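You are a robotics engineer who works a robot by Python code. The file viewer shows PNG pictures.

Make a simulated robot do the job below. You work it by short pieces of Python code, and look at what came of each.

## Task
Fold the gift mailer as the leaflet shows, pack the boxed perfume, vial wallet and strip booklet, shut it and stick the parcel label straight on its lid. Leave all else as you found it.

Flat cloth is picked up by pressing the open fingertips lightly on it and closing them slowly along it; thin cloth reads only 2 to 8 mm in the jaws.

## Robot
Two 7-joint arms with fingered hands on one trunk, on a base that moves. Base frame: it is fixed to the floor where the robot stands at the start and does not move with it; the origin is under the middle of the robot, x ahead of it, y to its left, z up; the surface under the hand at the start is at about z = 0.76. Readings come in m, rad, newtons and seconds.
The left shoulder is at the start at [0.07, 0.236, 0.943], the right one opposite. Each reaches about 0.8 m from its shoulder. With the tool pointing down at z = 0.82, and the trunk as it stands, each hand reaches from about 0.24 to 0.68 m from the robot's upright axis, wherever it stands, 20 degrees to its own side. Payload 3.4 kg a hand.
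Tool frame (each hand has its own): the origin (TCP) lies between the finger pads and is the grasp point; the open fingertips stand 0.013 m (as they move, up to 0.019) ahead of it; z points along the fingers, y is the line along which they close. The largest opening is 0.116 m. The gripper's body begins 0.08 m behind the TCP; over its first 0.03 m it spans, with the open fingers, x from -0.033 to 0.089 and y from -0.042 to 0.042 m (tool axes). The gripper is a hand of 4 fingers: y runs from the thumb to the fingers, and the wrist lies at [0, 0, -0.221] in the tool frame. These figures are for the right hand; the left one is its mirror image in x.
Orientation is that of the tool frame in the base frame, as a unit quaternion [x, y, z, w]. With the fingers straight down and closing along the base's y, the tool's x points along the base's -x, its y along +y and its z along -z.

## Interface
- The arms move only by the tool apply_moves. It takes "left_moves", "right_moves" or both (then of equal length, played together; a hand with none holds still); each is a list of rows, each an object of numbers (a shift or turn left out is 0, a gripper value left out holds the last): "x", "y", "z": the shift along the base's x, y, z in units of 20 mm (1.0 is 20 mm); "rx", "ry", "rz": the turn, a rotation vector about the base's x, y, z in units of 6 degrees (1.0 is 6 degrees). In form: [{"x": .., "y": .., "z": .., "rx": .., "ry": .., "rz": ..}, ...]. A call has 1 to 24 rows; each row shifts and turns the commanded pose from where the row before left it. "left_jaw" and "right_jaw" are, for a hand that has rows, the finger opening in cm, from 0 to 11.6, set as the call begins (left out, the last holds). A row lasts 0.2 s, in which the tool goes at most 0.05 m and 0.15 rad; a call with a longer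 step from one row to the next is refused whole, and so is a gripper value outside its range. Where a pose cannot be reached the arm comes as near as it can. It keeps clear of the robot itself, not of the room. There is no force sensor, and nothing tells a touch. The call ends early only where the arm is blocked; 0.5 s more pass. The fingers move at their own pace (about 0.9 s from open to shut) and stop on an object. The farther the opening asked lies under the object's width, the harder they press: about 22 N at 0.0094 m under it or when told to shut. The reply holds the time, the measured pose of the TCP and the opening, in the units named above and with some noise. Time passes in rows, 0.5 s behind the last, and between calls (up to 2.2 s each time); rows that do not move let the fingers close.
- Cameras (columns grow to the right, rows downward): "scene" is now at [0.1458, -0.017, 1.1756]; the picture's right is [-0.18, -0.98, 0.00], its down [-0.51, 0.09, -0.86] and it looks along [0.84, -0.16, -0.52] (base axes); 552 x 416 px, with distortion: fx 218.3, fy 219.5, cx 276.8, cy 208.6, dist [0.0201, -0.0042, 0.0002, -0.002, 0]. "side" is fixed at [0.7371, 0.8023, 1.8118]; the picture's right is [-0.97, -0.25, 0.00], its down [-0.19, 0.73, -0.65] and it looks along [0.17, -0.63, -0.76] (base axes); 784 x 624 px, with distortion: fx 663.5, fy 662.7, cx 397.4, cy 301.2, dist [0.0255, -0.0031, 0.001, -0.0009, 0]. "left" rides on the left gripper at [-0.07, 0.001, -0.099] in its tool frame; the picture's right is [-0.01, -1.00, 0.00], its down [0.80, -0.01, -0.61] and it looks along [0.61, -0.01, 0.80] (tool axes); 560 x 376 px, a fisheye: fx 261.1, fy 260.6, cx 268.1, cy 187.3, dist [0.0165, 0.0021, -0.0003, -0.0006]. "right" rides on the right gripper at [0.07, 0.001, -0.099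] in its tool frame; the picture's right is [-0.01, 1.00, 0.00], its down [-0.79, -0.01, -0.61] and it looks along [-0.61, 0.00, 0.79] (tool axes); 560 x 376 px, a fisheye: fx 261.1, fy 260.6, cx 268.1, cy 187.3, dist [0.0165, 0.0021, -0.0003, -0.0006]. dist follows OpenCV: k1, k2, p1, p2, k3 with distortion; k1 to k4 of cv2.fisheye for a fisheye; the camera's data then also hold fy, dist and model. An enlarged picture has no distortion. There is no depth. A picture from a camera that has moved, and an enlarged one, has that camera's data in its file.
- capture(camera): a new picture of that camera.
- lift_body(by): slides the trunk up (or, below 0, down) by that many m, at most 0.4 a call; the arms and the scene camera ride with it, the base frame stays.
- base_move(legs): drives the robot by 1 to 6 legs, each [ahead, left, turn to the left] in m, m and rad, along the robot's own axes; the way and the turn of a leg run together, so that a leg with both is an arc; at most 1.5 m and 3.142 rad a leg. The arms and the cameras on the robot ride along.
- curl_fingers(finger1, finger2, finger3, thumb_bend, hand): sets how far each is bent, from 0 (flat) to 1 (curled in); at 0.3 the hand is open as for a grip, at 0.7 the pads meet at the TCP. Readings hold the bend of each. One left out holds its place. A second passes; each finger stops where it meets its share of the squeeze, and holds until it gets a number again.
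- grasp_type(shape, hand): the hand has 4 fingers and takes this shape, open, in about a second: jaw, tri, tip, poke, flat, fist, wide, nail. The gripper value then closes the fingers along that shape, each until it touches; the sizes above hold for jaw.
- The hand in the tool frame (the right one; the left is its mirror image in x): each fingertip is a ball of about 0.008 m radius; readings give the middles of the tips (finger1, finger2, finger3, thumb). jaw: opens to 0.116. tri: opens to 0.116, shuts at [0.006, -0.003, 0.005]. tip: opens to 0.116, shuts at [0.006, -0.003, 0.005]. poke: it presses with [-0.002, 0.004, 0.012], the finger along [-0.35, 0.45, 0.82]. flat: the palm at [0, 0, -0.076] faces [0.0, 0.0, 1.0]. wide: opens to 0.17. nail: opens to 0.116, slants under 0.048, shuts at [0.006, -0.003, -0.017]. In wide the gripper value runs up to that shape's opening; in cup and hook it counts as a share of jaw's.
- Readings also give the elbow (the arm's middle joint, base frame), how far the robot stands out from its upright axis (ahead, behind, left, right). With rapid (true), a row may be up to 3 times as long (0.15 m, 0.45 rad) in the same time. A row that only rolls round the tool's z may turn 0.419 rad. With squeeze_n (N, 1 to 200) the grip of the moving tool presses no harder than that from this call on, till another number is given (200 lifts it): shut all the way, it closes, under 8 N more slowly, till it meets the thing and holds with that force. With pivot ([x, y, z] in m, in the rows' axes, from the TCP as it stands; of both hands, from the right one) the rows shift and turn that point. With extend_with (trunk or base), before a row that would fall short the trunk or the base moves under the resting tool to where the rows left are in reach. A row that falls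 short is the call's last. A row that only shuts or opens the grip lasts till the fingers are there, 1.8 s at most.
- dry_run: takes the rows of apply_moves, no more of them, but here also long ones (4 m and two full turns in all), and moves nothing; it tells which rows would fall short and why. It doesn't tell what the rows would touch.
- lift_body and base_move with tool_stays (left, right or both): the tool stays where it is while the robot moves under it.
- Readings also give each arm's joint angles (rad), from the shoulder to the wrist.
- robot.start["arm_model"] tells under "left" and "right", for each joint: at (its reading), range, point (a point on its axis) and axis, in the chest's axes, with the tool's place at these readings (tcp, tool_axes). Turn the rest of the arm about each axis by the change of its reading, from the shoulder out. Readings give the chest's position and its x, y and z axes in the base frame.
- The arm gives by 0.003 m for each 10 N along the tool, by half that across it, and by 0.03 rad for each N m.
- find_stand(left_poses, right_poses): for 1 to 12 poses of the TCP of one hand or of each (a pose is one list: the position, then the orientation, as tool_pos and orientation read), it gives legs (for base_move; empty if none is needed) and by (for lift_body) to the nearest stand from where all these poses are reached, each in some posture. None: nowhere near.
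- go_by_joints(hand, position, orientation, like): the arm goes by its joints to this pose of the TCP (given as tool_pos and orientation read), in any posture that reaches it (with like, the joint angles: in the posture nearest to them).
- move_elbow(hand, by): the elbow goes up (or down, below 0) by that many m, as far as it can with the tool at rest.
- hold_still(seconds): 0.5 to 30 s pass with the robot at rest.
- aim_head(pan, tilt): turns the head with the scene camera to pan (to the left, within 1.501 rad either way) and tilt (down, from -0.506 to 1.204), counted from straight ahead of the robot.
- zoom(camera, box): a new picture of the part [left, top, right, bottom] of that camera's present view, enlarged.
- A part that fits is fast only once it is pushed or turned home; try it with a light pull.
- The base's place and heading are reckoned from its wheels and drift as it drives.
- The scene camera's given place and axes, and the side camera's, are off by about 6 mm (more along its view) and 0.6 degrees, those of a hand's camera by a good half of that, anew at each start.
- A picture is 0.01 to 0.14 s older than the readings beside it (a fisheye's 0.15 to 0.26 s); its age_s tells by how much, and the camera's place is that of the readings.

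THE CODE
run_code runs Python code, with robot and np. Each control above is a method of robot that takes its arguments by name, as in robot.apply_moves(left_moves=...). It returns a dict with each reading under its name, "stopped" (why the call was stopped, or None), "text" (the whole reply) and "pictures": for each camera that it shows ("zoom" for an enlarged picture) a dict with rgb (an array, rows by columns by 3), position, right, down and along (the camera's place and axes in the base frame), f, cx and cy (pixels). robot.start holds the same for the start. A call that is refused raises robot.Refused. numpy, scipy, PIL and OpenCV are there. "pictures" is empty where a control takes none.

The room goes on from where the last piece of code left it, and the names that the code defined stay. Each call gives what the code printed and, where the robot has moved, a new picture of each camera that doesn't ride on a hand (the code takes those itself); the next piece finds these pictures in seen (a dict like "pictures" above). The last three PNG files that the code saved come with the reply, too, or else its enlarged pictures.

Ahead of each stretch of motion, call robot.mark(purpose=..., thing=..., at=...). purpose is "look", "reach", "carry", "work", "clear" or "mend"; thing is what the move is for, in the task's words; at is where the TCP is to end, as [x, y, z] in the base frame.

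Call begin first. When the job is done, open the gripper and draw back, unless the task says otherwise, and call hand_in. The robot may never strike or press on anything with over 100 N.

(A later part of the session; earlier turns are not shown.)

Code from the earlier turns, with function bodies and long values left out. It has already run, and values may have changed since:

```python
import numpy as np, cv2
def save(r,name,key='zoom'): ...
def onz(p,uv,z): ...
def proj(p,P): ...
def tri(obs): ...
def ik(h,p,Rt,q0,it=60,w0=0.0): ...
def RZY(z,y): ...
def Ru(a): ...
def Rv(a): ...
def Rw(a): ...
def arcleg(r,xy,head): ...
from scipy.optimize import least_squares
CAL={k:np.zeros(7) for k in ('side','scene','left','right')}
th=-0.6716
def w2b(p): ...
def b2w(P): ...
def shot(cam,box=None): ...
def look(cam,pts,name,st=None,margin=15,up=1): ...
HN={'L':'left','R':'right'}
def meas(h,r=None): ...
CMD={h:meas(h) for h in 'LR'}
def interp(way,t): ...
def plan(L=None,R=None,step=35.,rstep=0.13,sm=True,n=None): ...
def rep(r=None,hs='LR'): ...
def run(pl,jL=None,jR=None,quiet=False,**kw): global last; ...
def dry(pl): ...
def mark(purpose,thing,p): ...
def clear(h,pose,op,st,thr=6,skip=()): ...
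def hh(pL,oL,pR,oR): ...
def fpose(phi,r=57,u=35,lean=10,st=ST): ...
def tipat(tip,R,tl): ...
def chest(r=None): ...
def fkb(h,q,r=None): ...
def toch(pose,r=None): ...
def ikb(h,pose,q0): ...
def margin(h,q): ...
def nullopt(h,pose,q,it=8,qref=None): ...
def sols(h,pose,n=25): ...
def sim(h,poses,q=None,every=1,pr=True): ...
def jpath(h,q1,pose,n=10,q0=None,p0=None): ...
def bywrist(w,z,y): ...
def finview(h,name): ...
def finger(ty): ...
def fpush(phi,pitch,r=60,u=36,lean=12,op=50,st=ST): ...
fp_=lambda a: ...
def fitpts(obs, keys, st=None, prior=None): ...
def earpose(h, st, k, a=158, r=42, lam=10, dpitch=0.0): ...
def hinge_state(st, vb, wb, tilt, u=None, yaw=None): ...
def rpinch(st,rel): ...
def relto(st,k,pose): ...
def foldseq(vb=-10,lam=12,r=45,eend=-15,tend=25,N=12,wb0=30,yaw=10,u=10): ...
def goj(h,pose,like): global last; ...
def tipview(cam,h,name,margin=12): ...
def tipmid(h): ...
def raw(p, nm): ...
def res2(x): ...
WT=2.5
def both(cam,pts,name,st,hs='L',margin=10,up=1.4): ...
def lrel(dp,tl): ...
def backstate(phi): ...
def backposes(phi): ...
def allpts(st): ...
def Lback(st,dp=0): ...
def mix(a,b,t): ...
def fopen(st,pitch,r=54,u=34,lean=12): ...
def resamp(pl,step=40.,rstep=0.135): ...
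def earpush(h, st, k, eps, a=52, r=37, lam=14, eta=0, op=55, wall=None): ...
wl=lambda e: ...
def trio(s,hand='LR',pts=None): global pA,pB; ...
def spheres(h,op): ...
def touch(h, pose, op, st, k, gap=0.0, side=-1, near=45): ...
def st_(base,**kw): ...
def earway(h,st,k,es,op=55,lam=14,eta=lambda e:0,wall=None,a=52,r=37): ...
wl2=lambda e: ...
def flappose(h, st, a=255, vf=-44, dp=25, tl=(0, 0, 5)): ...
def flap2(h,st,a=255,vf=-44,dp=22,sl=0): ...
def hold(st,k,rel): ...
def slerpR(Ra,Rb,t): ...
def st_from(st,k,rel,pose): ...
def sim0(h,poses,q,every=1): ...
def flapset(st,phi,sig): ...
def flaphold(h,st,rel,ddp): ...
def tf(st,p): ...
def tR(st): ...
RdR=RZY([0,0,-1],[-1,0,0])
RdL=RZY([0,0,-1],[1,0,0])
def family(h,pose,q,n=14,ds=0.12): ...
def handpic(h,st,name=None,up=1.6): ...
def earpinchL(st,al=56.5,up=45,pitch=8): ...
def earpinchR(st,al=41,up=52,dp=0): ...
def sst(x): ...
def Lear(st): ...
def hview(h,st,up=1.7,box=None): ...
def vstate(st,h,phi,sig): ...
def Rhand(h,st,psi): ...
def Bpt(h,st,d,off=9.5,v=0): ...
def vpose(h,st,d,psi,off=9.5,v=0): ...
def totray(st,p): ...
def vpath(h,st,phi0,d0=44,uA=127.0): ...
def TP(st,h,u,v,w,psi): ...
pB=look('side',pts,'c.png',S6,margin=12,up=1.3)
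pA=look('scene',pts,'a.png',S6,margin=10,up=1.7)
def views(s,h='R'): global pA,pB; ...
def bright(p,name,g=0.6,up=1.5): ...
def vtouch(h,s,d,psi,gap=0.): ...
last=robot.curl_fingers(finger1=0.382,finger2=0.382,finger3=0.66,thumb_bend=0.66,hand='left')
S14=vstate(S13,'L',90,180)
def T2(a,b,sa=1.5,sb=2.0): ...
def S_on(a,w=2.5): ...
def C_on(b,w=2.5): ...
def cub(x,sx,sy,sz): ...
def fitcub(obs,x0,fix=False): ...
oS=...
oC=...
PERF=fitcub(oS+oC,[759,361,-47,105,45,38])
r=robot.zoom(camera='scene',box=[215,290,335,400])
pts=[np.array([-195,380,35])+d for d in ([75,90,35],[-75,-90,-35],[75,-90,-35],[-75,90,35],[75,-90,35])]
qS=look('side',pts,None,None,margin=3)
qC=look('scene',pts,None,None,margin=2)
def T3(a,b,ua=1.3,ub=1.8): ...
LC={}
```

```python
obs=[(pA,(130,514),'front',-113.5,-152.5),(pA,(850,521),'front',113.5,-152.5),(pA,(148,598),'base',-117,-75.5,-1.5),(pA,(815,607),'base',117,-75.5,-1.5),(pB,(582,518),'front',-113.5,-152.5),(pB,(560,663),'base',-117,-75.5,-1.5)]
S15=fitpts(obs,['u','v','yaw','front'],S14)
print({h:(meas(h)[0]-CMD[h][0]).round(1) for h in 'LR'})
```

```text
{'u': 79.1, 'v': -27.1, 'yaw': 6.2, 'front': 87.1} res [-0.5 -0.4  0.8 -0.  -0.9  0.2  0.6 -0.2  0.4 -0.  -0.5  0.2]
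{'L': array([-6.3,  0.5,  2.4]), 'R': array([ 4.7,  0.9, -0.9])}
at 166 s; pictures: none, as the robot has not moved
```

```python
def standr(u,v,deg,dz=0):
    P=w2b([u,v,0]); t=th+np.radians(deg); c=np.array([P[0]+0.004*np.cos(t),P[1]+0.004*np.sin(t),last['chest position'][2]+dz])
    return {'chest position':c,'chest axes':[[np.cos(t),np.sin(t),0],[-np.sin(t),np.cos(t),0],[0,0,1]]}
def ikr(h,pose,r,q0):
    return ik(HN[h],*toch(pose,r),q0)
def segd(P,a,b):
    t=np.clip((P-a)@(b-a)/((b-a)@(b-a)),0,1); return np.linalg.norm(P-a-t*(b-a))
LEAF=[np.array([739,76,3.])+(np.array([727,223,269.])-[739,76,3])*t+[x,0,0] for t in np.linspace(0,1,12) for x in (0,60,120)]
def perfgrip(pitch,flip=1,P=None):
    P=PERF if P is None else P; Rp=Rw(P[2])
    z=Rp@Ru(90-pitch)@np.array([0,0,-1.]); R=RZY(z,Rp@np.array([flip,0,0.]))
    low=19 if R[2,0]<0 else -19
    return tipat(np.array([P[0],P[1],17.]),R,(low,0,5))
print(b2w(np.r_[last['robot x, y, heading'][:2],0]), np.degrees(last['robot x, y, heading'][2]-th))
for stand in ((340,-410,30),(340,-415,38),(380,-415,38)):
  r=standr(*stand); print('stand',stand)
  T={'perf cam up':perfgrip(48,1),'perf cam down':perfgrip(48,-1),
     'wallet camR':(np.array([335,310,17.]),Ru(8)@RZY([0,0,-1],[0,-1,0])),'wallet camL':(np.array([335,310,17.]),Ru(8)@RZY([0,0,-1],[0,1,0])),
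     'book camR':(np.array([260,212,16.]),RZY([0,0,-1],[0,-1,0])),'book camL':(np.array([260,212,16.]),RZY([0,0,-1],[0,1,0])),
     'box camR':(np.array([60,50,22.]),Rv(8)@RZY([0,0,-1],[0,-1,0])),'box camL':(np.array([60,50,22.]),Rv(8)@RZY([0,0,-1],[0,1,0])),
     'box perf cam far':(np.array([60,70,30.]),Ru(25)@RZY([0,0,-1],[1,0,0])),'box perf cam near':(np.array([60,70,30.]),Ru(25)@RZY([0,0,-1],[-1,0,0]))}
  for k,ps in T.items():
    best=None
    for q0 in ([1.1,0.5,-1.4,1.5,1.2,-1.3,-0.5],[1.1,0.5,-1.4,1.5,1.2,-1.3,1.5],[1.1,0.5,-1.4,1.5,1.2,-1.3,-2.3]):
        q,e=ikr('R',ps,r,q0)
        if best is None or (e,-margin('R',q))<best[0] and (e<best[0][0]-1e-3 or margin('R',q)>-best[0][1]): best=((e,-margin('R',q)),q)
    q=best[1]; pts=fkb('R',q,r)[2]
    print('  %-18s'%k,'e %.3f'%best[0][0],q.round(2),'el',pts[3].round(),'leaf %.0f'%min(segd(P,pts[3],pts[5]) for P in LEAF),'camdir',ps[1][:,0].round(1))
```

```text
[  97.6031 -479.247  -756.    ] -0.2521014298575663
stand (340, -410, 30)
  perf cam up        e 0.000 [ 0.84  1.09 -1.19  0.69  0.79 -0.79  2.91] el [648. -11. 323.] leaf 73 camdir [0.5 0.5 0.7]
  perf cam down      e 0.000 [ 0.95  1.1  -1.43  0.69  0.89 -0.76 -0.18] el [647.  -7. 333.] leaf 74 camdir [-0.5 -0.5 -0.7]
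  wallet camR        e 0.000 [ 1.2   0.51 -1.46  0.63  1.35 -1.16 -2.47] el [485.  30. 329.] leaf 309 camdir [1. 0. 0.]
  wallet camL        e 0.000 [ 1.11  0.49 -1.18  0.63  1.12 -1.23  0.65] el [484.  25. 315.] leaf 309 camdir [-1.  0.  0.]
  book camR          e 0.000 [ 1.22  0.52 -1.55  0.97  1.4  -1.27 -2.15] el [487.  31. 331.] leaf 312 camdir [1. 0. 0.]
  book camL          e 0.000 [ 1.05  0.49 -1.2   0.97  1.14 -1.4   0.95] el [487.  19. 300.] leaf 310 camdir [-1.  0.  0.]
  box camR           e 0.000 [ 1.18  0.11 -1.54  1.02  1.26 -1.22 -1.68] el [381.  -9. 313.] leaf 414 camdir [ 1.   0.  -0.1]
  box camL           e 0.000 [ 1.12  0.1  -1.44  1.02  1.17 -1.27  1.44] el [383. -13. 301.] leaf 413 camdir [-1.   0.   0.1]
  box perf cam far   e 0.000 [ 1.34 -0.05 -1.89  1.06  1.06 -1.27 -2.88] el [343. -22. 345.] leaf 461 camdir [0.  0.9 0.4]
  box perf cam near  e 0.000 [ 1.14 -0.01 -1.57  1.06  0.75 -1.42  0.14] el [356. -31. 302.] leaf 444 camdir [ 0.  -0.9 -0.4]
stand (340, -415, 38)
  perf cam up        e 0.000 [ 0.69  1.3  -1.27  0.78  0.95 -0.7   3.  ] el [641.   0. 346.] leaf 74 camdir [0.5 0.5 0.7]
  perf cam down      e 0.000 [ 0.87  1.31 -1.55  0.78  1.04 -0.67 -0.1 ] el [638.   5. 354.] leaf 75 camdir [-0.5 -0.5 -0.7]
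  wallet camR        e 0.000 [ 1.19  0.83 -1.53  0.91  1.41 -1.12 -2.35] el [507.  51. 341.] leaf 287 camdir [1. 0. 0.]
  wallet camL        e 0.000 [ 1.11  0.82 -1.36  0.91  1.31 -1.17  0.78] el [509.  47. 330.] leaf 285 camdir [-1.  0.  0.]
  book camR          e 0.000 [ 1.19  0.79 -1.54  1.18  1.41 -1.25 -2.07] el [498.  50. 338.] leaf 295 camdir [1. 0. 0.]
  book camL          e 0.000 [ 1.09  0.79 -1.38  1.18  1.32 -1.31  1.06] el [500.  46. 324.] leaf 291 camdir [-1.  0.  0.]
  box camR           e 0.000 [ 1.17  0.36 -1.52  1.24  1.24 -1.22 -1.57] el [386.  23. 313.] leaf 395 camdir [ 1.   0.  -0.1]
  box camL           e 0.000 [ 0.96  0.32 -1.19  1.25  0.99 -1.39  1.49] el [390.   2. 271.] leaf 392 camdir [-1.   0.   0.1]
  box perf cam far   e 0.000 [ 1.36  0.19 -1.88  1.28  1.02 -1.31 -2.77] el [338.  12. 350.] leaf 450 camdir [0.  0.9 0.4]
  box perf cam near  e 0.000 [ 1.3   0.21 -1.79  1.27  0.95 -1.36  0.34] el [344.  11. 336.] leaf 442 camdir [ 0.  -0.9 -0.4]
stand (380, -415, 38)
  perf cam up        e 0.000 [ 1.44  1.25 -2.37  0.91  1.15 -0.64 -3.  ] el [659.  23. 382.] leaf 69 camdir [0.5 0.5 0.7]
  perf cam down      e 0.000 [ 0.89  1.31 -1.52  0.91  0.92 -0.77  0.02] el [677.   6. 356.] leaf 65 camdir [-0.5 -0.5 -0.7]
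  wallet camR        e 0.000 [ 1.17  0.69 -1.45  0.77  1.35 -1.16 -2.36] el [510.  49. 331.] leaf 283 camdir [1. 0. 0.]
  wallet camL        e 0.000 [ 1.06  0.67 -1.16  0.77  1.14 -1.24  0.76] el [511.  42. 313.] leaf 282 camdir [-1.  0.  0.]
  book camR          e 0.000 [ 1.2   0.65 -1.54  1.04  1.41 -1.26 -2.07] el [499.  49. 333.] leaf 294 camdir [1. 0. 0.]
  book camL          e 0.000 [ 1.13  0.64 -1.39  1.04  1.31 -1.32  1.06] el [501.  44. 320.] leaf 291 camdir [-1.  0.  0.]
  box camR           e 0.000 [ 1.18  0.19 -1.51  1.    1.26 -1.22 -1.65] el [383.   2. 314.] leaf 408 camdir [ 1.   0.  -0.1]
  box camL           e 0.000 [ 1.13  0.18 -1.41  1.    1.18 -1.26  1.48] el [385.  -3. 304.] leaf 406 camdir [-1.   0.   0.1]
  box perf cam far   e 0.000 [ 1.33  0.03 -1.86  1.01  1.07 -1.28 -2.87] el [343. -17. 344.] leaf 457 camdir [0.  0.9 0.4]
  box perf cam near  e 0.000 [ 1.15  0.05 -1.54  1.01  0.77 -1.42  0.17] el [356. -24. 305.] leaf 441 camdir [ 0.  -0.9 -0.4]
at 166 s; pictures: none, as the robot has not moved
```

```python
S16=st_(S15,u=60,v=50,yaw=0)
rL=relto(S15,'base',(meas('L')[0]+[-2,0,-1.5],CMD['L'][1])); rR=relto(S15,'base',(meas('R')[0]+[2,0,0],CMD['R'][1]))
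ts=[0.12,0.4,0.72,0.93,1]
pl={'L':[hold(mix(S15,S16,t),'base',rL) for t in ts],'R':[hold(mix(S15,S16,t),'base',rR) for t in ts]}
d=dry(pl); ok='every row' in d['text']
if ok:
    mark('carry','gift mailer',pl['R'][-1][0]); run(pl)
    print(last['left_fingertips'],last['right_fingertips'])
    views(S16,'L')
```

```text
dry 5 every row is in reach
left fingertips at the last pose, as now bent (base frame): [[0.979, 0.223, 0.79], [1.009, 0.199, 0.791], [1.021, 0.214, 0.793], [0.991, 0.238, 0.793]]
right fingertips at the last pose, as now bent (base frame): [[0.843, 0.063, 0.789], [0.872, 0.04, 0.788], [0.86, 0.025, 0.788], [0.832, 0.047, 0.789]]
L pos [-68.   52.9  38.4] err [ 1.7 -0.8  1.1] rot [-0.2 -0.  -0.1] w 0.0041 q [ 1.21  0.58 -1.52  1.34  1.34 -1.34 -0.81] el [-265. -174.  328.]
R pos [181.   45.3  35.4] err [ 2.6 -0.7  0.9] rot [-0.2 -0.1  0.2] w 0.0119 q [ 1.17  0.37 -1.48  1.26  1.25 -1.39 -0.65] el [ 406. -164.  317.]
[[-0.0193, 0.0268, 0.0041], [0.0191, 0.0271, 0.0045], [0.019, 0.0086, 0.0001], [-0.019, 0.0085, 0.0003]] [[0.019, 0.0158, 0.0023], [-0.0183, 0.0162, 0.0028], [-0.0189, -0.0031, 0.002], [0.0186, -0.0033, 0.0014]]
at 167 s; pictures: scene, side, c.png, a.png, b.png
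```

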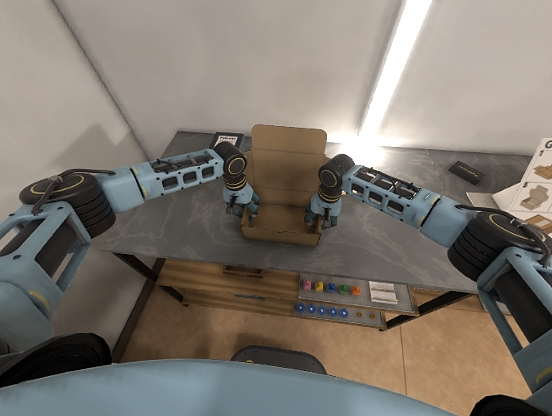

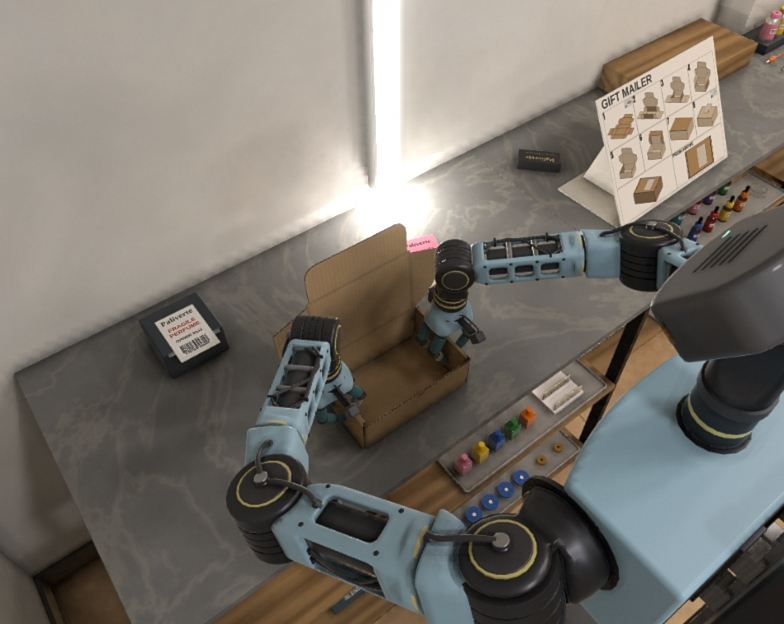

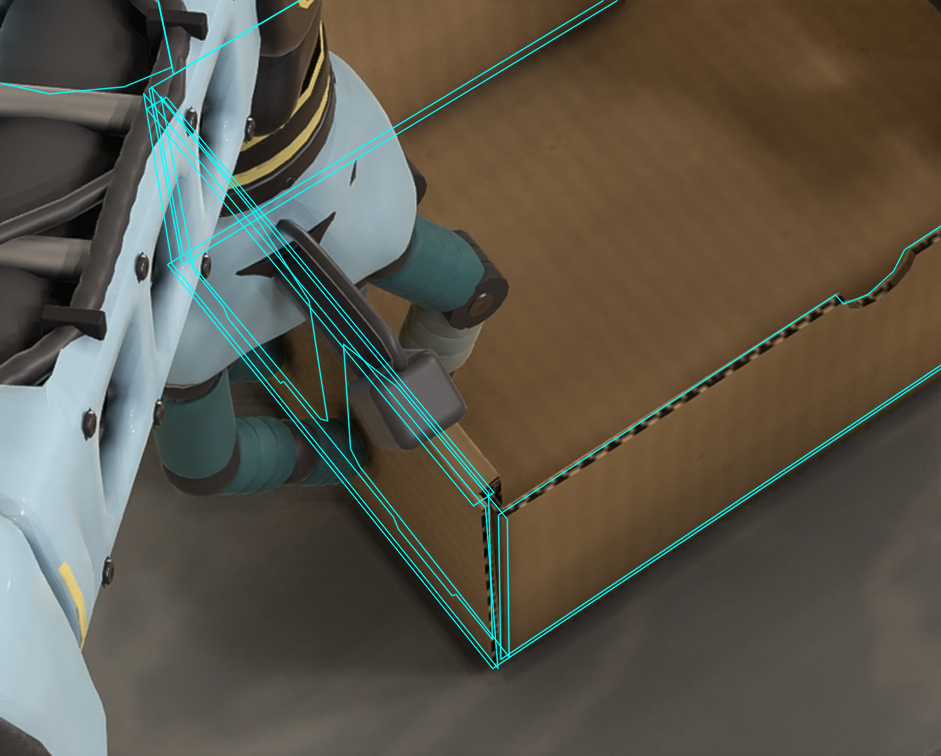

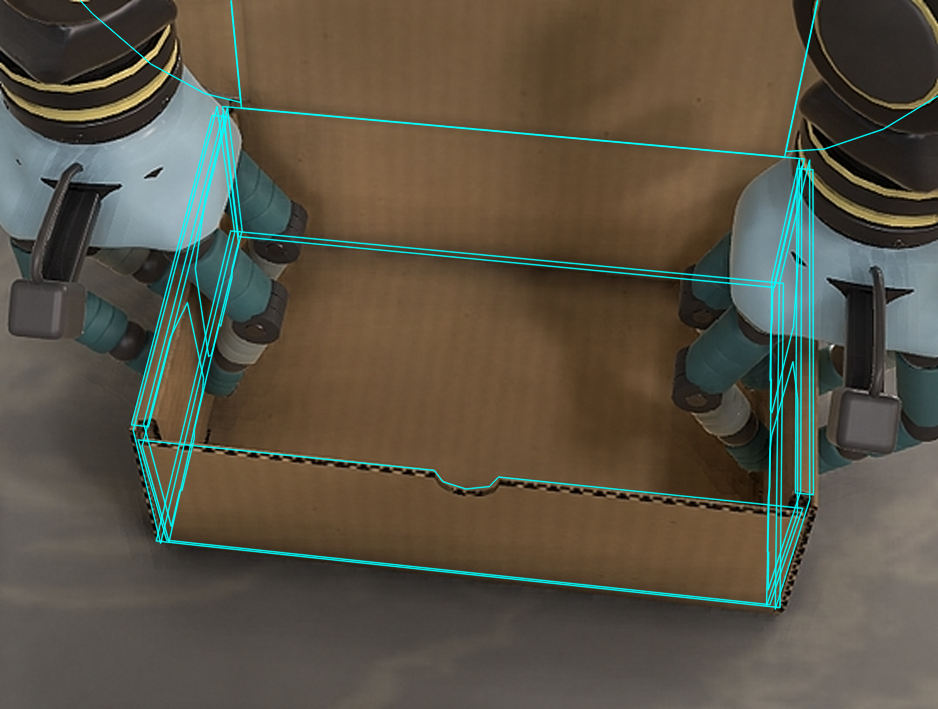

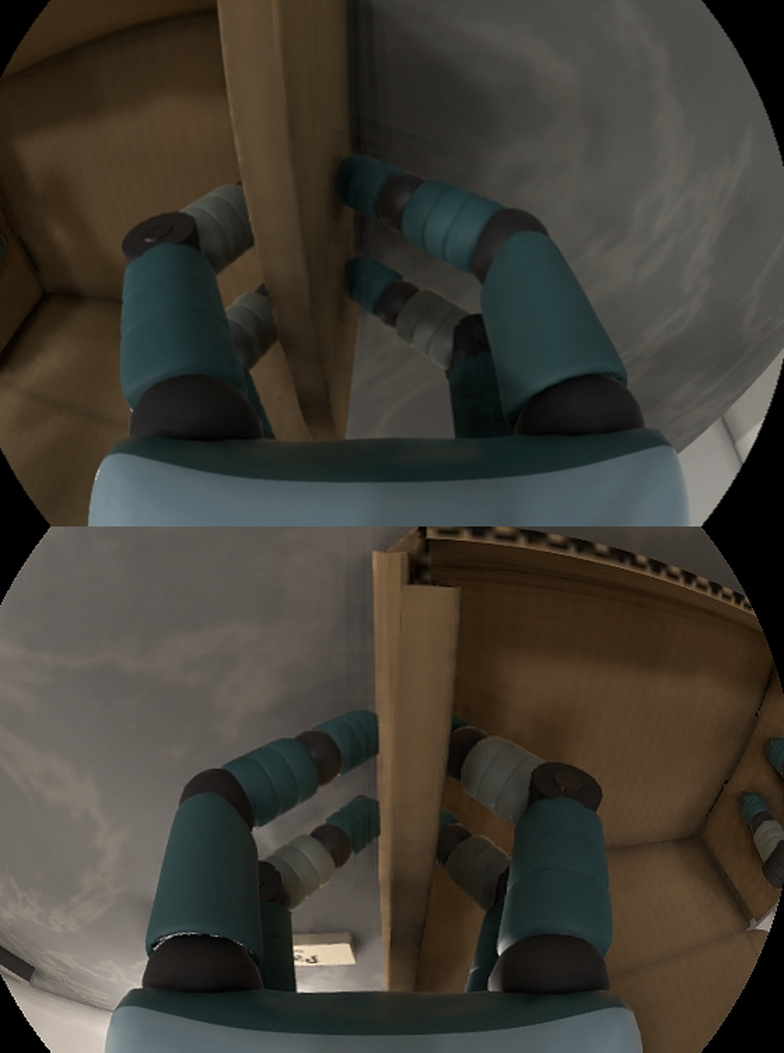

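```python
mark('clear','gift mailer side walls',CMD['R'][0]+[0,0,90])
run({'L':[(CMD['L'][0]+[4,0,2],CMD['L'][1])],'R':[(CMD['R'][0]+[0,0,2],CMD['R'][1])]},jL=6.4,jR=5.0)
views(S16,'L')
```

```text
L pos [-64.7  53.8  40.6] err [1.  0.1 1.3] rot [-0.1  0.  -0.1] w 0.0625 q [ 1.23  0.57 -1.54  1.34  1.35 -1.33 -0.8 ] el [-267. -177.  335.]
R pos [179.7  45.6  36.2] err [ 1.3 -0.3 -0.3] rot [-0.3 -0.2  0.4] w 0.0494 q [ 1.17  0.37 -1.48  1.26  1.25 -1.39 -0.65] el [ 405. -162.  318.]
at 168 s; pictures: scene, side, c.png, a.png, b.png
```

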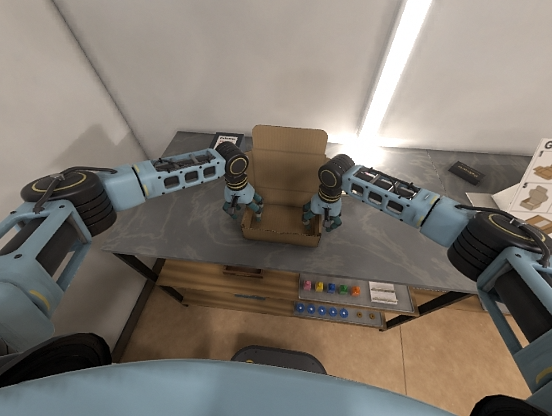

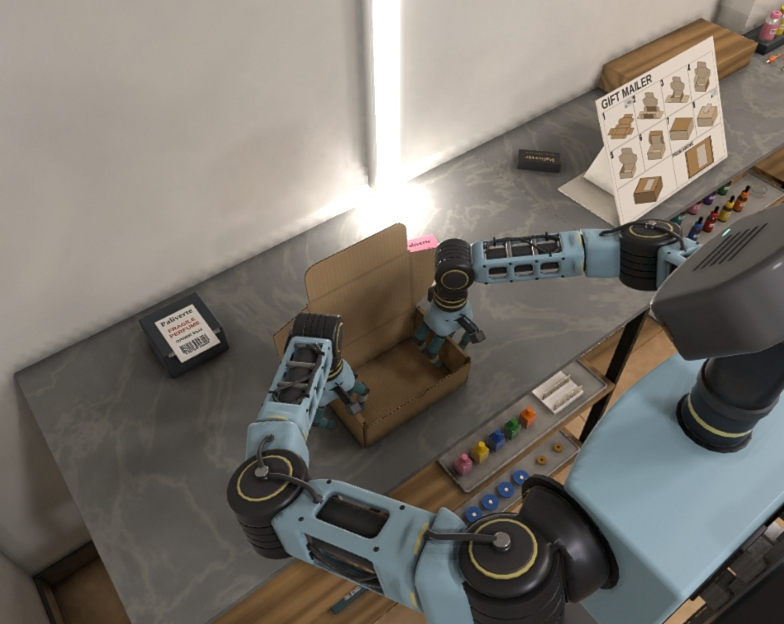

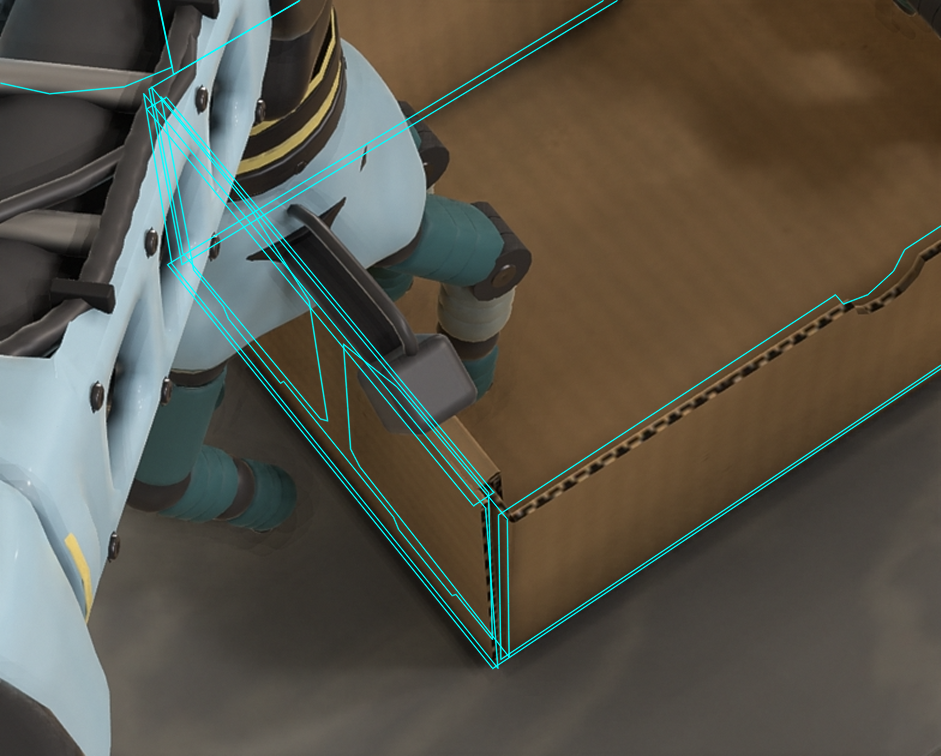

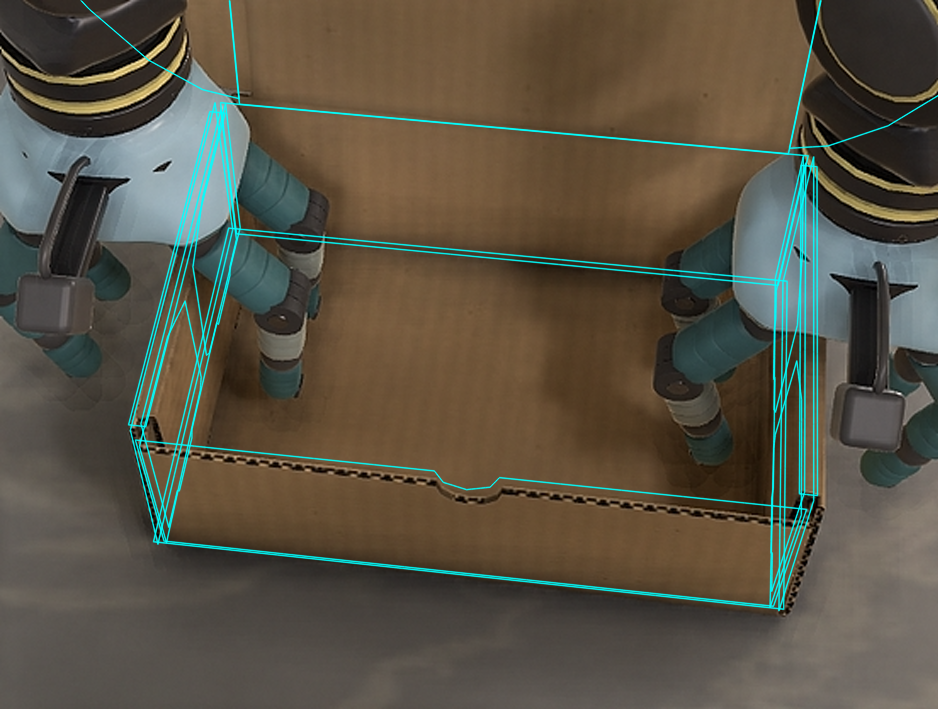

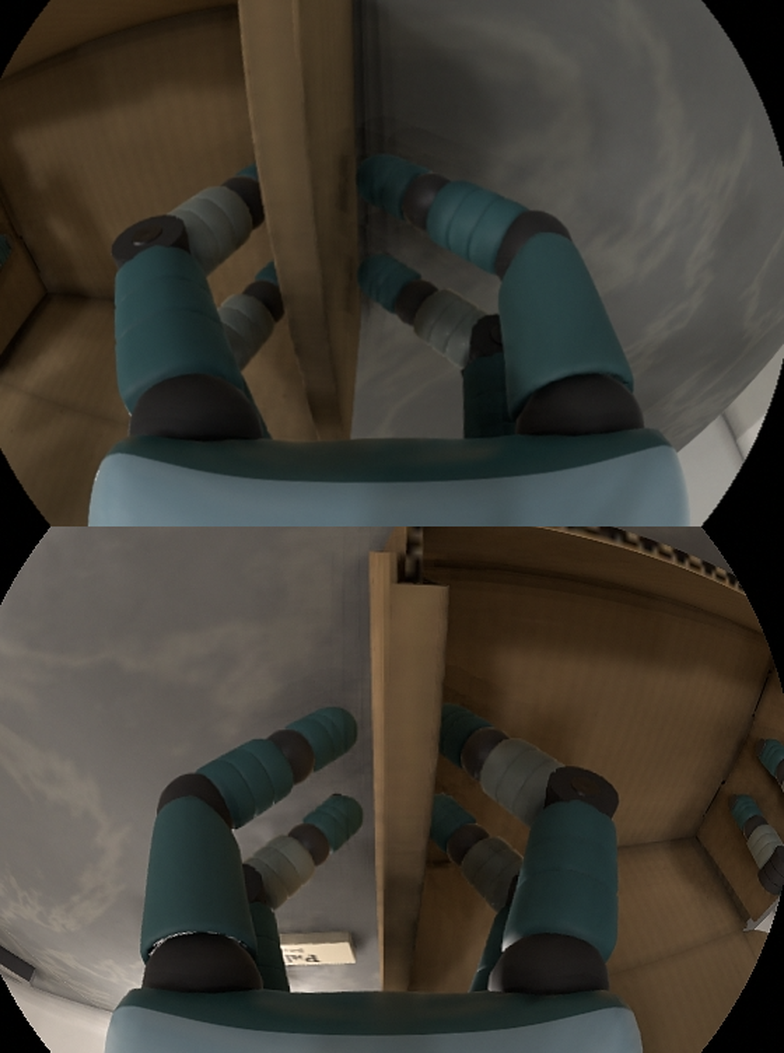

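```python
qB=shot('scene',[215,290,335,400]); 
out=[(104,266),(120,243),(150,220),(190,210),(290,218),(385,233),(425,250),(458,282),(478,320)]
ax=b2w(np.r_[last['robot x, y, heading'][:2],0])
for z in (0.05,0.15,0.25):
    P=b2w(onz(qB,out,z))[:,:2]-ax[:2]; print(z,P.round().tolist(),np.linalg.norm(P,axis=1).max().round())
print('shelf front',b2w(onz(qB,[(0,63),(551,130)],0.15)).round(),b2w(onz(qB,[(0,63),(551,130)],0.3)).round())
```

```text
0.05 [[-242.0, 156.0], [-227.0, 182.0], [-193.0, 212.0], [-142.0, 230.0], [-8.0, 237.0], [118.0, 235.0], [171.0, 222.0], [214.0, 193.0], [239.0, 156.0]] 291.0
0.15 [[-224.0, 153.0], [-210.0, 178.0], [-179.0, 206.0], [-132.0, 222.0], [-8.0, 228.0], [109.0, 226.0], [158.0, 215.0], [197.0, 188.0], [220.0, 154.0]] 276.0
0.25 [[-207.0, 151.0], [-194.0, 174.0], [-165.0, 199.0], [-122.0, 214.0], [-8.0, 220.0], [99.0, 218.0], [144.0, 207.0], [180.0, 182.0], [201.0, 151.0]] 260.0
shelf front [[-322. -120. -606.]
 [ 416. -114. -606.]] [[-272. -148. -456.]
 [ 376. -143. -456.]]
at 168 s; pictures: 615_zoom.png
```

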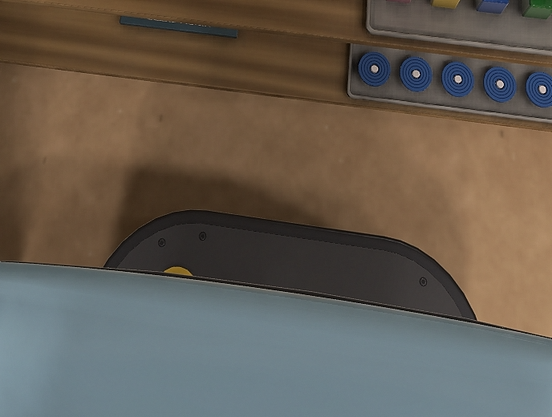

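```python
ST=st_(S16,u=61.5,v=49.5,front=85,back=86,lid=-3)
def basepose(r=None):
    x,y,t=(r or last)['robot x, y, heading']; return b2w([x,y,0.756])[:2],np.degrees(t-th)
def arcposes(b0,b1,n=12):
    (p0,a0),(p1,a1)=b0,b1; p0=np.array(p0,float); p1=np.array(p1,float); da=np.radians(a1-a0); out=[]
    for t in np.linspace(0,1,n+1):
        if abs(da)<1e-6: p=p0+(p1-p0)*t
        else:
            k=np.sin(da*t/2)/np.sin(da/2); p=p0+k*(Rw(np.degrees(da*(t-1)/2))[:2,:2]@(p1-p0))
        out.append((p,a0+(a1-a0)*t))
    return out
def ride(pose,b0,b1):
    R=Rw(b1[1]-b0[1]); return np.r_[b1[0],0]+R@(pose[0]-np.r_[b0[0],0]),R@pose[1]
b0=basepose(); bP=(np.array([340,-420.]),35); bF=(np.array([60,-400.]),0)
parkL=(np.array([-135,-35,150.]),Ru(10)@Rv(-12)@RdL)
parkR=(np.array([470,-50,135.]),Rw(-35)@Ru(20)@RdR)
for nm,A in (('out',arcposes(b0,bP)),('back',arcposes(bP,bF))):
    print(nm,[b[0].round().tolist() for b in A[::3]])
    for b in A[::2]:
        l=ride(parkL,b0,b); r_=ride(parkR,b0,b); print(l[0].round(),clear('L',l,64,ST,thr=50),r_[0].round(),clear('R',r_,110,ST,thr=50))
cL=CMD['L']; cR=CMD['R']
pl=plan(L=[(cL[0]+[3,-3,85],cL[1]),(np.array([-85,20,145.]),slerpR(cL[1],parkL[1],0.4)),parkL],R=[(cR[0]+[0,-3,88],cR[1]),(np.array([260,10,140.]),slerpR(cR[1],parkR[1],0.3)),parkR],step=42,rstep=0.13)
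for a,b in zip(pl['L'],pl['R']): print(a[0].round(),b[0].round(),clear('L',a,64,ST,thr=12),clear('R',b,50,ST,thr=12))
d=dry(pl); ok='every row' in d['text']
```

```text
out [[98.0, -479.0], [161.0, -479.0], [223.0, -468.0], [284.0, -449.0], [340.0, -420.0]]
[-135.  -35.  150.] {} [470. -50. 135.] {}
[-137.  -62.  150.] {} [466. -15. 135.] {}
[-136.  -89.  150.] {} [459.  20. 135.] {}
[-133. -115.  150.] {} [448.  53. 135.] {}
[-127. -142.  150.] {} [434.  86. 135.] {}
[-118. -167.  150.] {} [417. 117. 135.] {}
[-106. -191.  150.] {} [396. 145. 135.] {}
back [[340.0, -420.0], [270.0, -431.0], [198.0, -432.0], [128.0, -421.0], [60.0, -400.0]]
[-106. -191.  150.] {} [396. 145. 135.] {}
[-128. -156.  150.] {} [407. 128. 135.] {}
[-145. -118.  150.] {} [415. 110. 135.] {}
[-159.  -79.  150.] {} [422.  91. 135.] {}
[-168.  -39.  150.] {} [427.  71. 135.] {}
[-173.    2.  150.] {} [430.  51. 135.] {}
[-175.   43.  150.] {} [431.  31. 135.] {}
[-65.  53.  59.] [178.  45.  75.] {} {}
[-64.  52.  79.] [185.  41. 111.] {} {}
[-64.  51.  98.] [214.  28. 131.] {} {}
[-66.  47. 117.] [250.  15. 136.] {} {}
[-72.  38. 133.] [286.   3. 138.] {} {}
[-83.  23. 141.] [323.  -8. 138.] {} {}
[-96.   9. 145.] [360. -18. 138.] {} {}
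[-109.   -6.  147.] [396. -29. 137.] {} {}
[-122.  -20.  149.] [433. -39. 136.] {} {}
[-135.  -35.  150.] [470. -50. 135.] {} {}
dry 10 every row is in reach
left fingertips at the last pose, as now bent (base frame): [[0.933, 0.309, 0.909], [0.962, 0.285, 0.915], [1.015, 0.347, 0.899], [0.987, 0.371, 0.892]]
right fingertips at the last pose, as now bent (base frame): [[0.62, -0.103, 0.88], [0.631, -0.137, 0.892], [0.567, -0.156, 0.893], [0.558, -0.123, 0.881]]
at 168 s; pictures: scene, side
```

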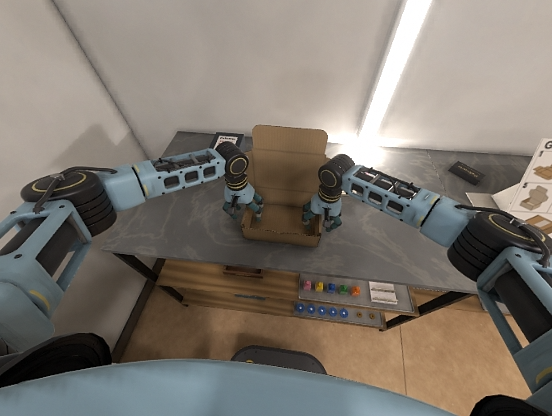

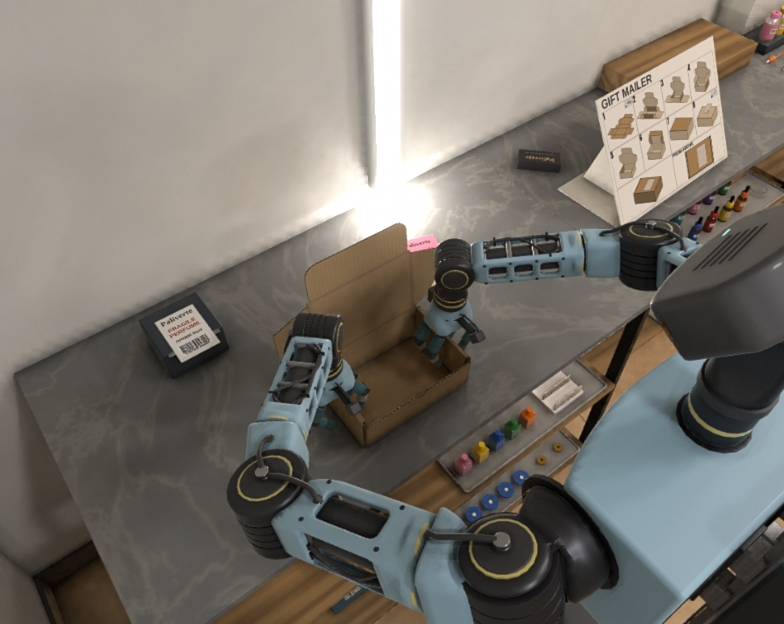

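```python
mark('clear','gift mailer',parkR[0])
run(pl); trio(ST,'R')
pts=[np.array(a) for a in ([190,170,0],[400,360,20],[400,170,0],[190,360,20])]
qC=look('scene',pts,None,None,margin=2); bright(qC,'b.png',g=1.6,up=1.8)
```

```text
L pos [-134.4  -36.7  150.7] err [ 0.6 -1.7  0.7] rot [0.1 0.3 0.1] w 0.064 q [ 1.26  1.24 -1.41  2.1   1.43 -1.24 -0.73] el [-391. -296.  388.]
R pos [471.6 -50.5 135. ] err [ 1.6 -0.5  0. ] rot [-0.5 -0.2  0.2] w 0.0497 q [ 1.17  1.47 -1.4   2.18  1.06 -1.33 -0.18] el [ 596. -355.  399.]
at 172 s; pictures: scene, side, a.png, c.png, b.png
```

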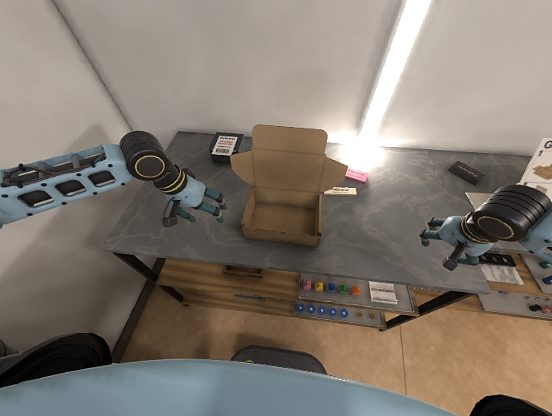

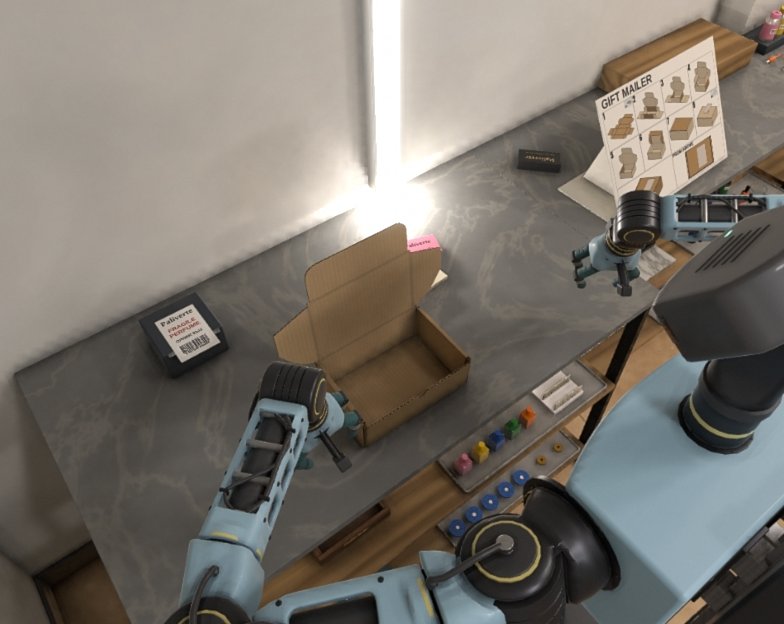

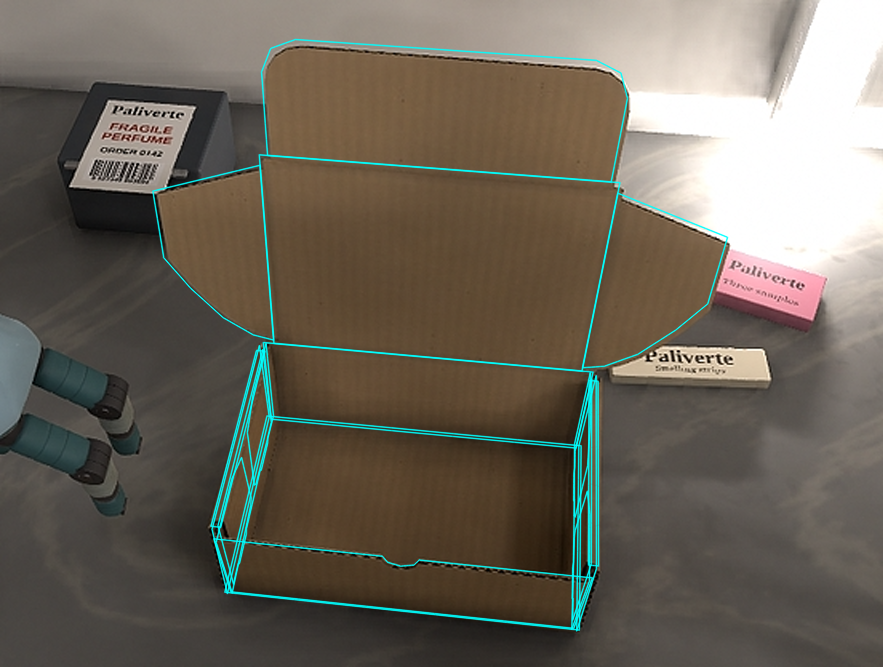

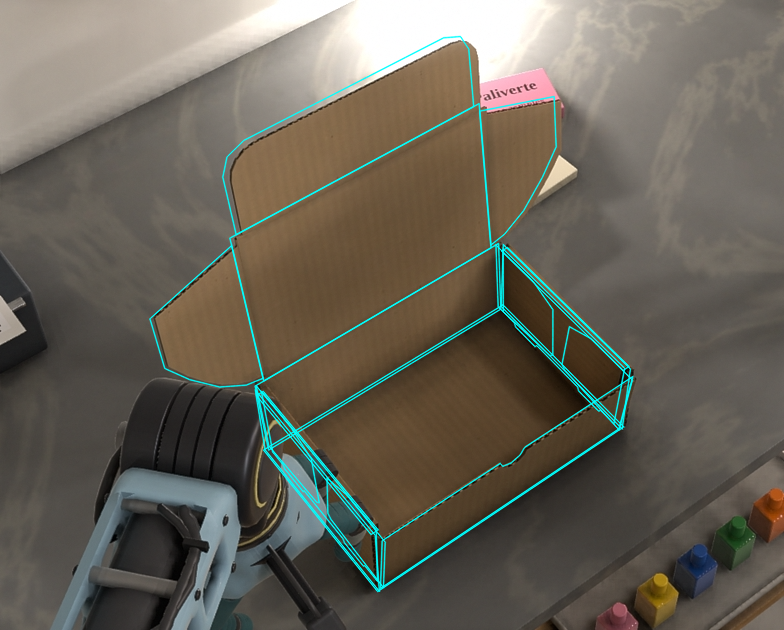

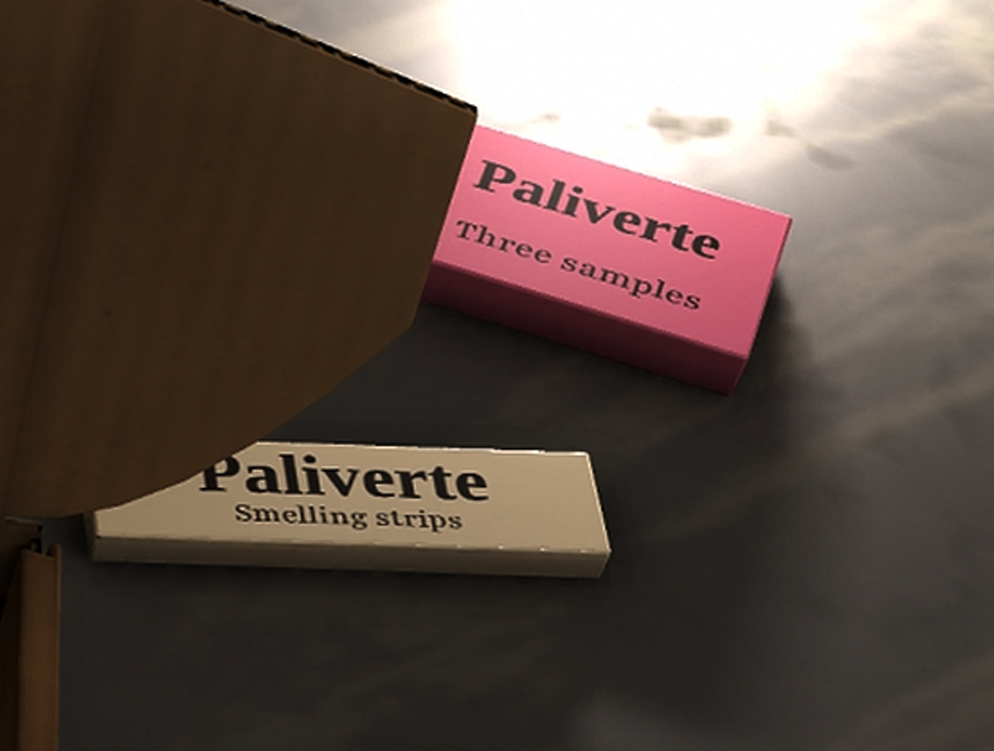

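```python
BOOK=fitcub([(qC,1.8,(95,537),(-1,-1,1)),(qC,1.8,(611,550),(1,-1,1)),(qC,1.8,(590,452),(1,1,1)),(qC,1.8,(94,560),(-1,-1,0)),(qC,1.8,(602,578),(1,-1,0)),(pB,1,(559,156),(1,1,1)),(pB,1,(577,172),(1,-1,1))],[260,212,0,120,35,10])
WAL=fitcub([(qC,1.8,(793,217),(1,1,1)),(qC,1.8,(748,358),(1,-1,1)),(qC,1.8,(729,394),(1,-1,0)),(pB,1,(542,69),(1,1,1))],[335,310,-15,90,55,18],fix=True)
obs=[(pA,(156,191),'wL',-175,269),(pA,(729,243),'wR',175,269),(pB,(153,320),'wL',-175,269),(pB,(559,100),'wR',175,269),(pA,(230,592),'base',-117,-75.5,-1.5),(pA,(582,630),'base',117,-75.5,-1.5),(pB,(380,590),'base',-117,-75.5,-1.5),(pB,(625,428),'base',117,-75.5,-1.5),(pA,(597,580),'front',113.5,-152.5),(pB,(635,379),'front',113.5,-152.5),(pB,(384,541),'front',-113.5,-152.5),(pA,(217,541),'front',-113.5,-152.5)]
ST=fitpts(obs,['u','v','yaw','front','lid'],ST)
leg=arcleg(last,w2b([bP[0][0],bP[0][1],0]),th+np.radians(bP[1])); print(leg)
mark('reach','boxed perfume',[PERF[0],PERF[1],25])
relc={h:CMD[h] for h in 'LR'}; b0=basepose()
last=robot.base_move(legs=[leg]); print(last['stopped'],basepose()); 
for h in 'LR': CMD[h]=meas(h)
rep()
```

```text
[260.6 208.4   4.2 119.4  26.9   9.3] [ 0.7 -0.4 -0.2  0.8  0.1  3.8 -0.7  0.3 -0.8  0.3 -2.2 -2.4  0.6 -1.8]
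[322.9 299.6 -17.3  90.   54.8  17.7] [-0.9 -1.6  0.2 -0.7 -0.9  2.8  1.1 -1.7]
{'u': 63.5, 'v': 50.4, 'yaw': -0.2, 'front': 84.2, 'lid': -0.1} res [-0.8  1.5  1.6 -1.   1.  -0.6  0.3 -1.9 -1.4  0.4 -0.7  0.9 -1.3  0.4 -0.6 -0.8 -1.3  0.6  0.7 -1.5  0.6 -0.4 -0.7 -0.2]
[-0.01609005498141531, -0.2530011673303098, 0.6152652381980154]
None (array([ 334.1706, -416.3958]), np.float64(35.78694388387122))
L pos [-111.1 -196.5  149.9] err [0. 0. 0.] rot [0. 0. 0.] w 0.064 q [ 1.26  1.24 -1.41  2.1   1.43 -1.24 -0.73] el [-167. -554.  386.]
R pos [387.  147.7 135. ] err [0. 0. 0.] rot [0. 0. 0.] w 0.0497 q [ 1.17  1.47 -1.4   2.17  1.06 -1.34 -0.18] el [673. -26. 400.]
at 174 s; pictures: scene, side
```

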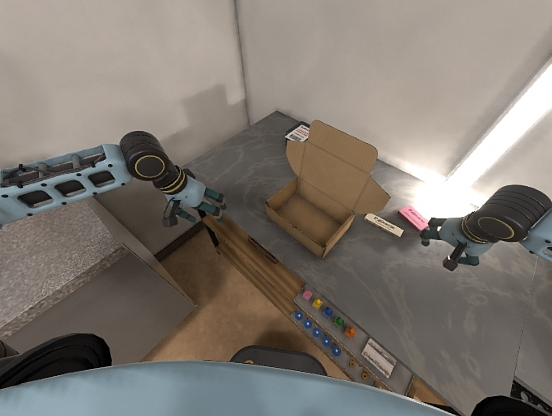

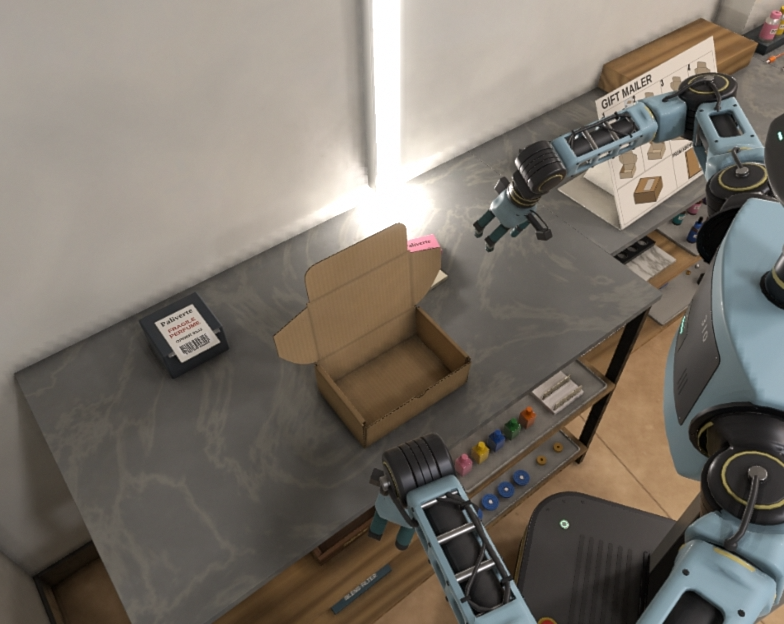

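```python
print(CAL)
pts=allpts(ST); pts=list(pts)+[LC['FL'],LC['BL'],np.array([380,330,0]),np.array([330,190,0])]
pA=look('scene',pts,'a.png',ST,margin=6,up=2.0)
```

```text
{'side': array([-0.0014,  0.0047,  0.0059, -0.0061, -0.0015,  0.0059,  0.0006]), 'scene': array([-0.0043,  0.0004, -0.0034,  0.0032,  0.0032, -0.0111, -0.0004]), 'left': array([-0.0044, -0.0059, -0.0008, -0.003 ,  0.0072,  0.0028,  0.0011]), 'right': array([ 0.0006,  0.0009, -0.0059, -0.0003, -0.0005, -0.0054, -0.0003])}
at 174 s; pictures: a.png
```

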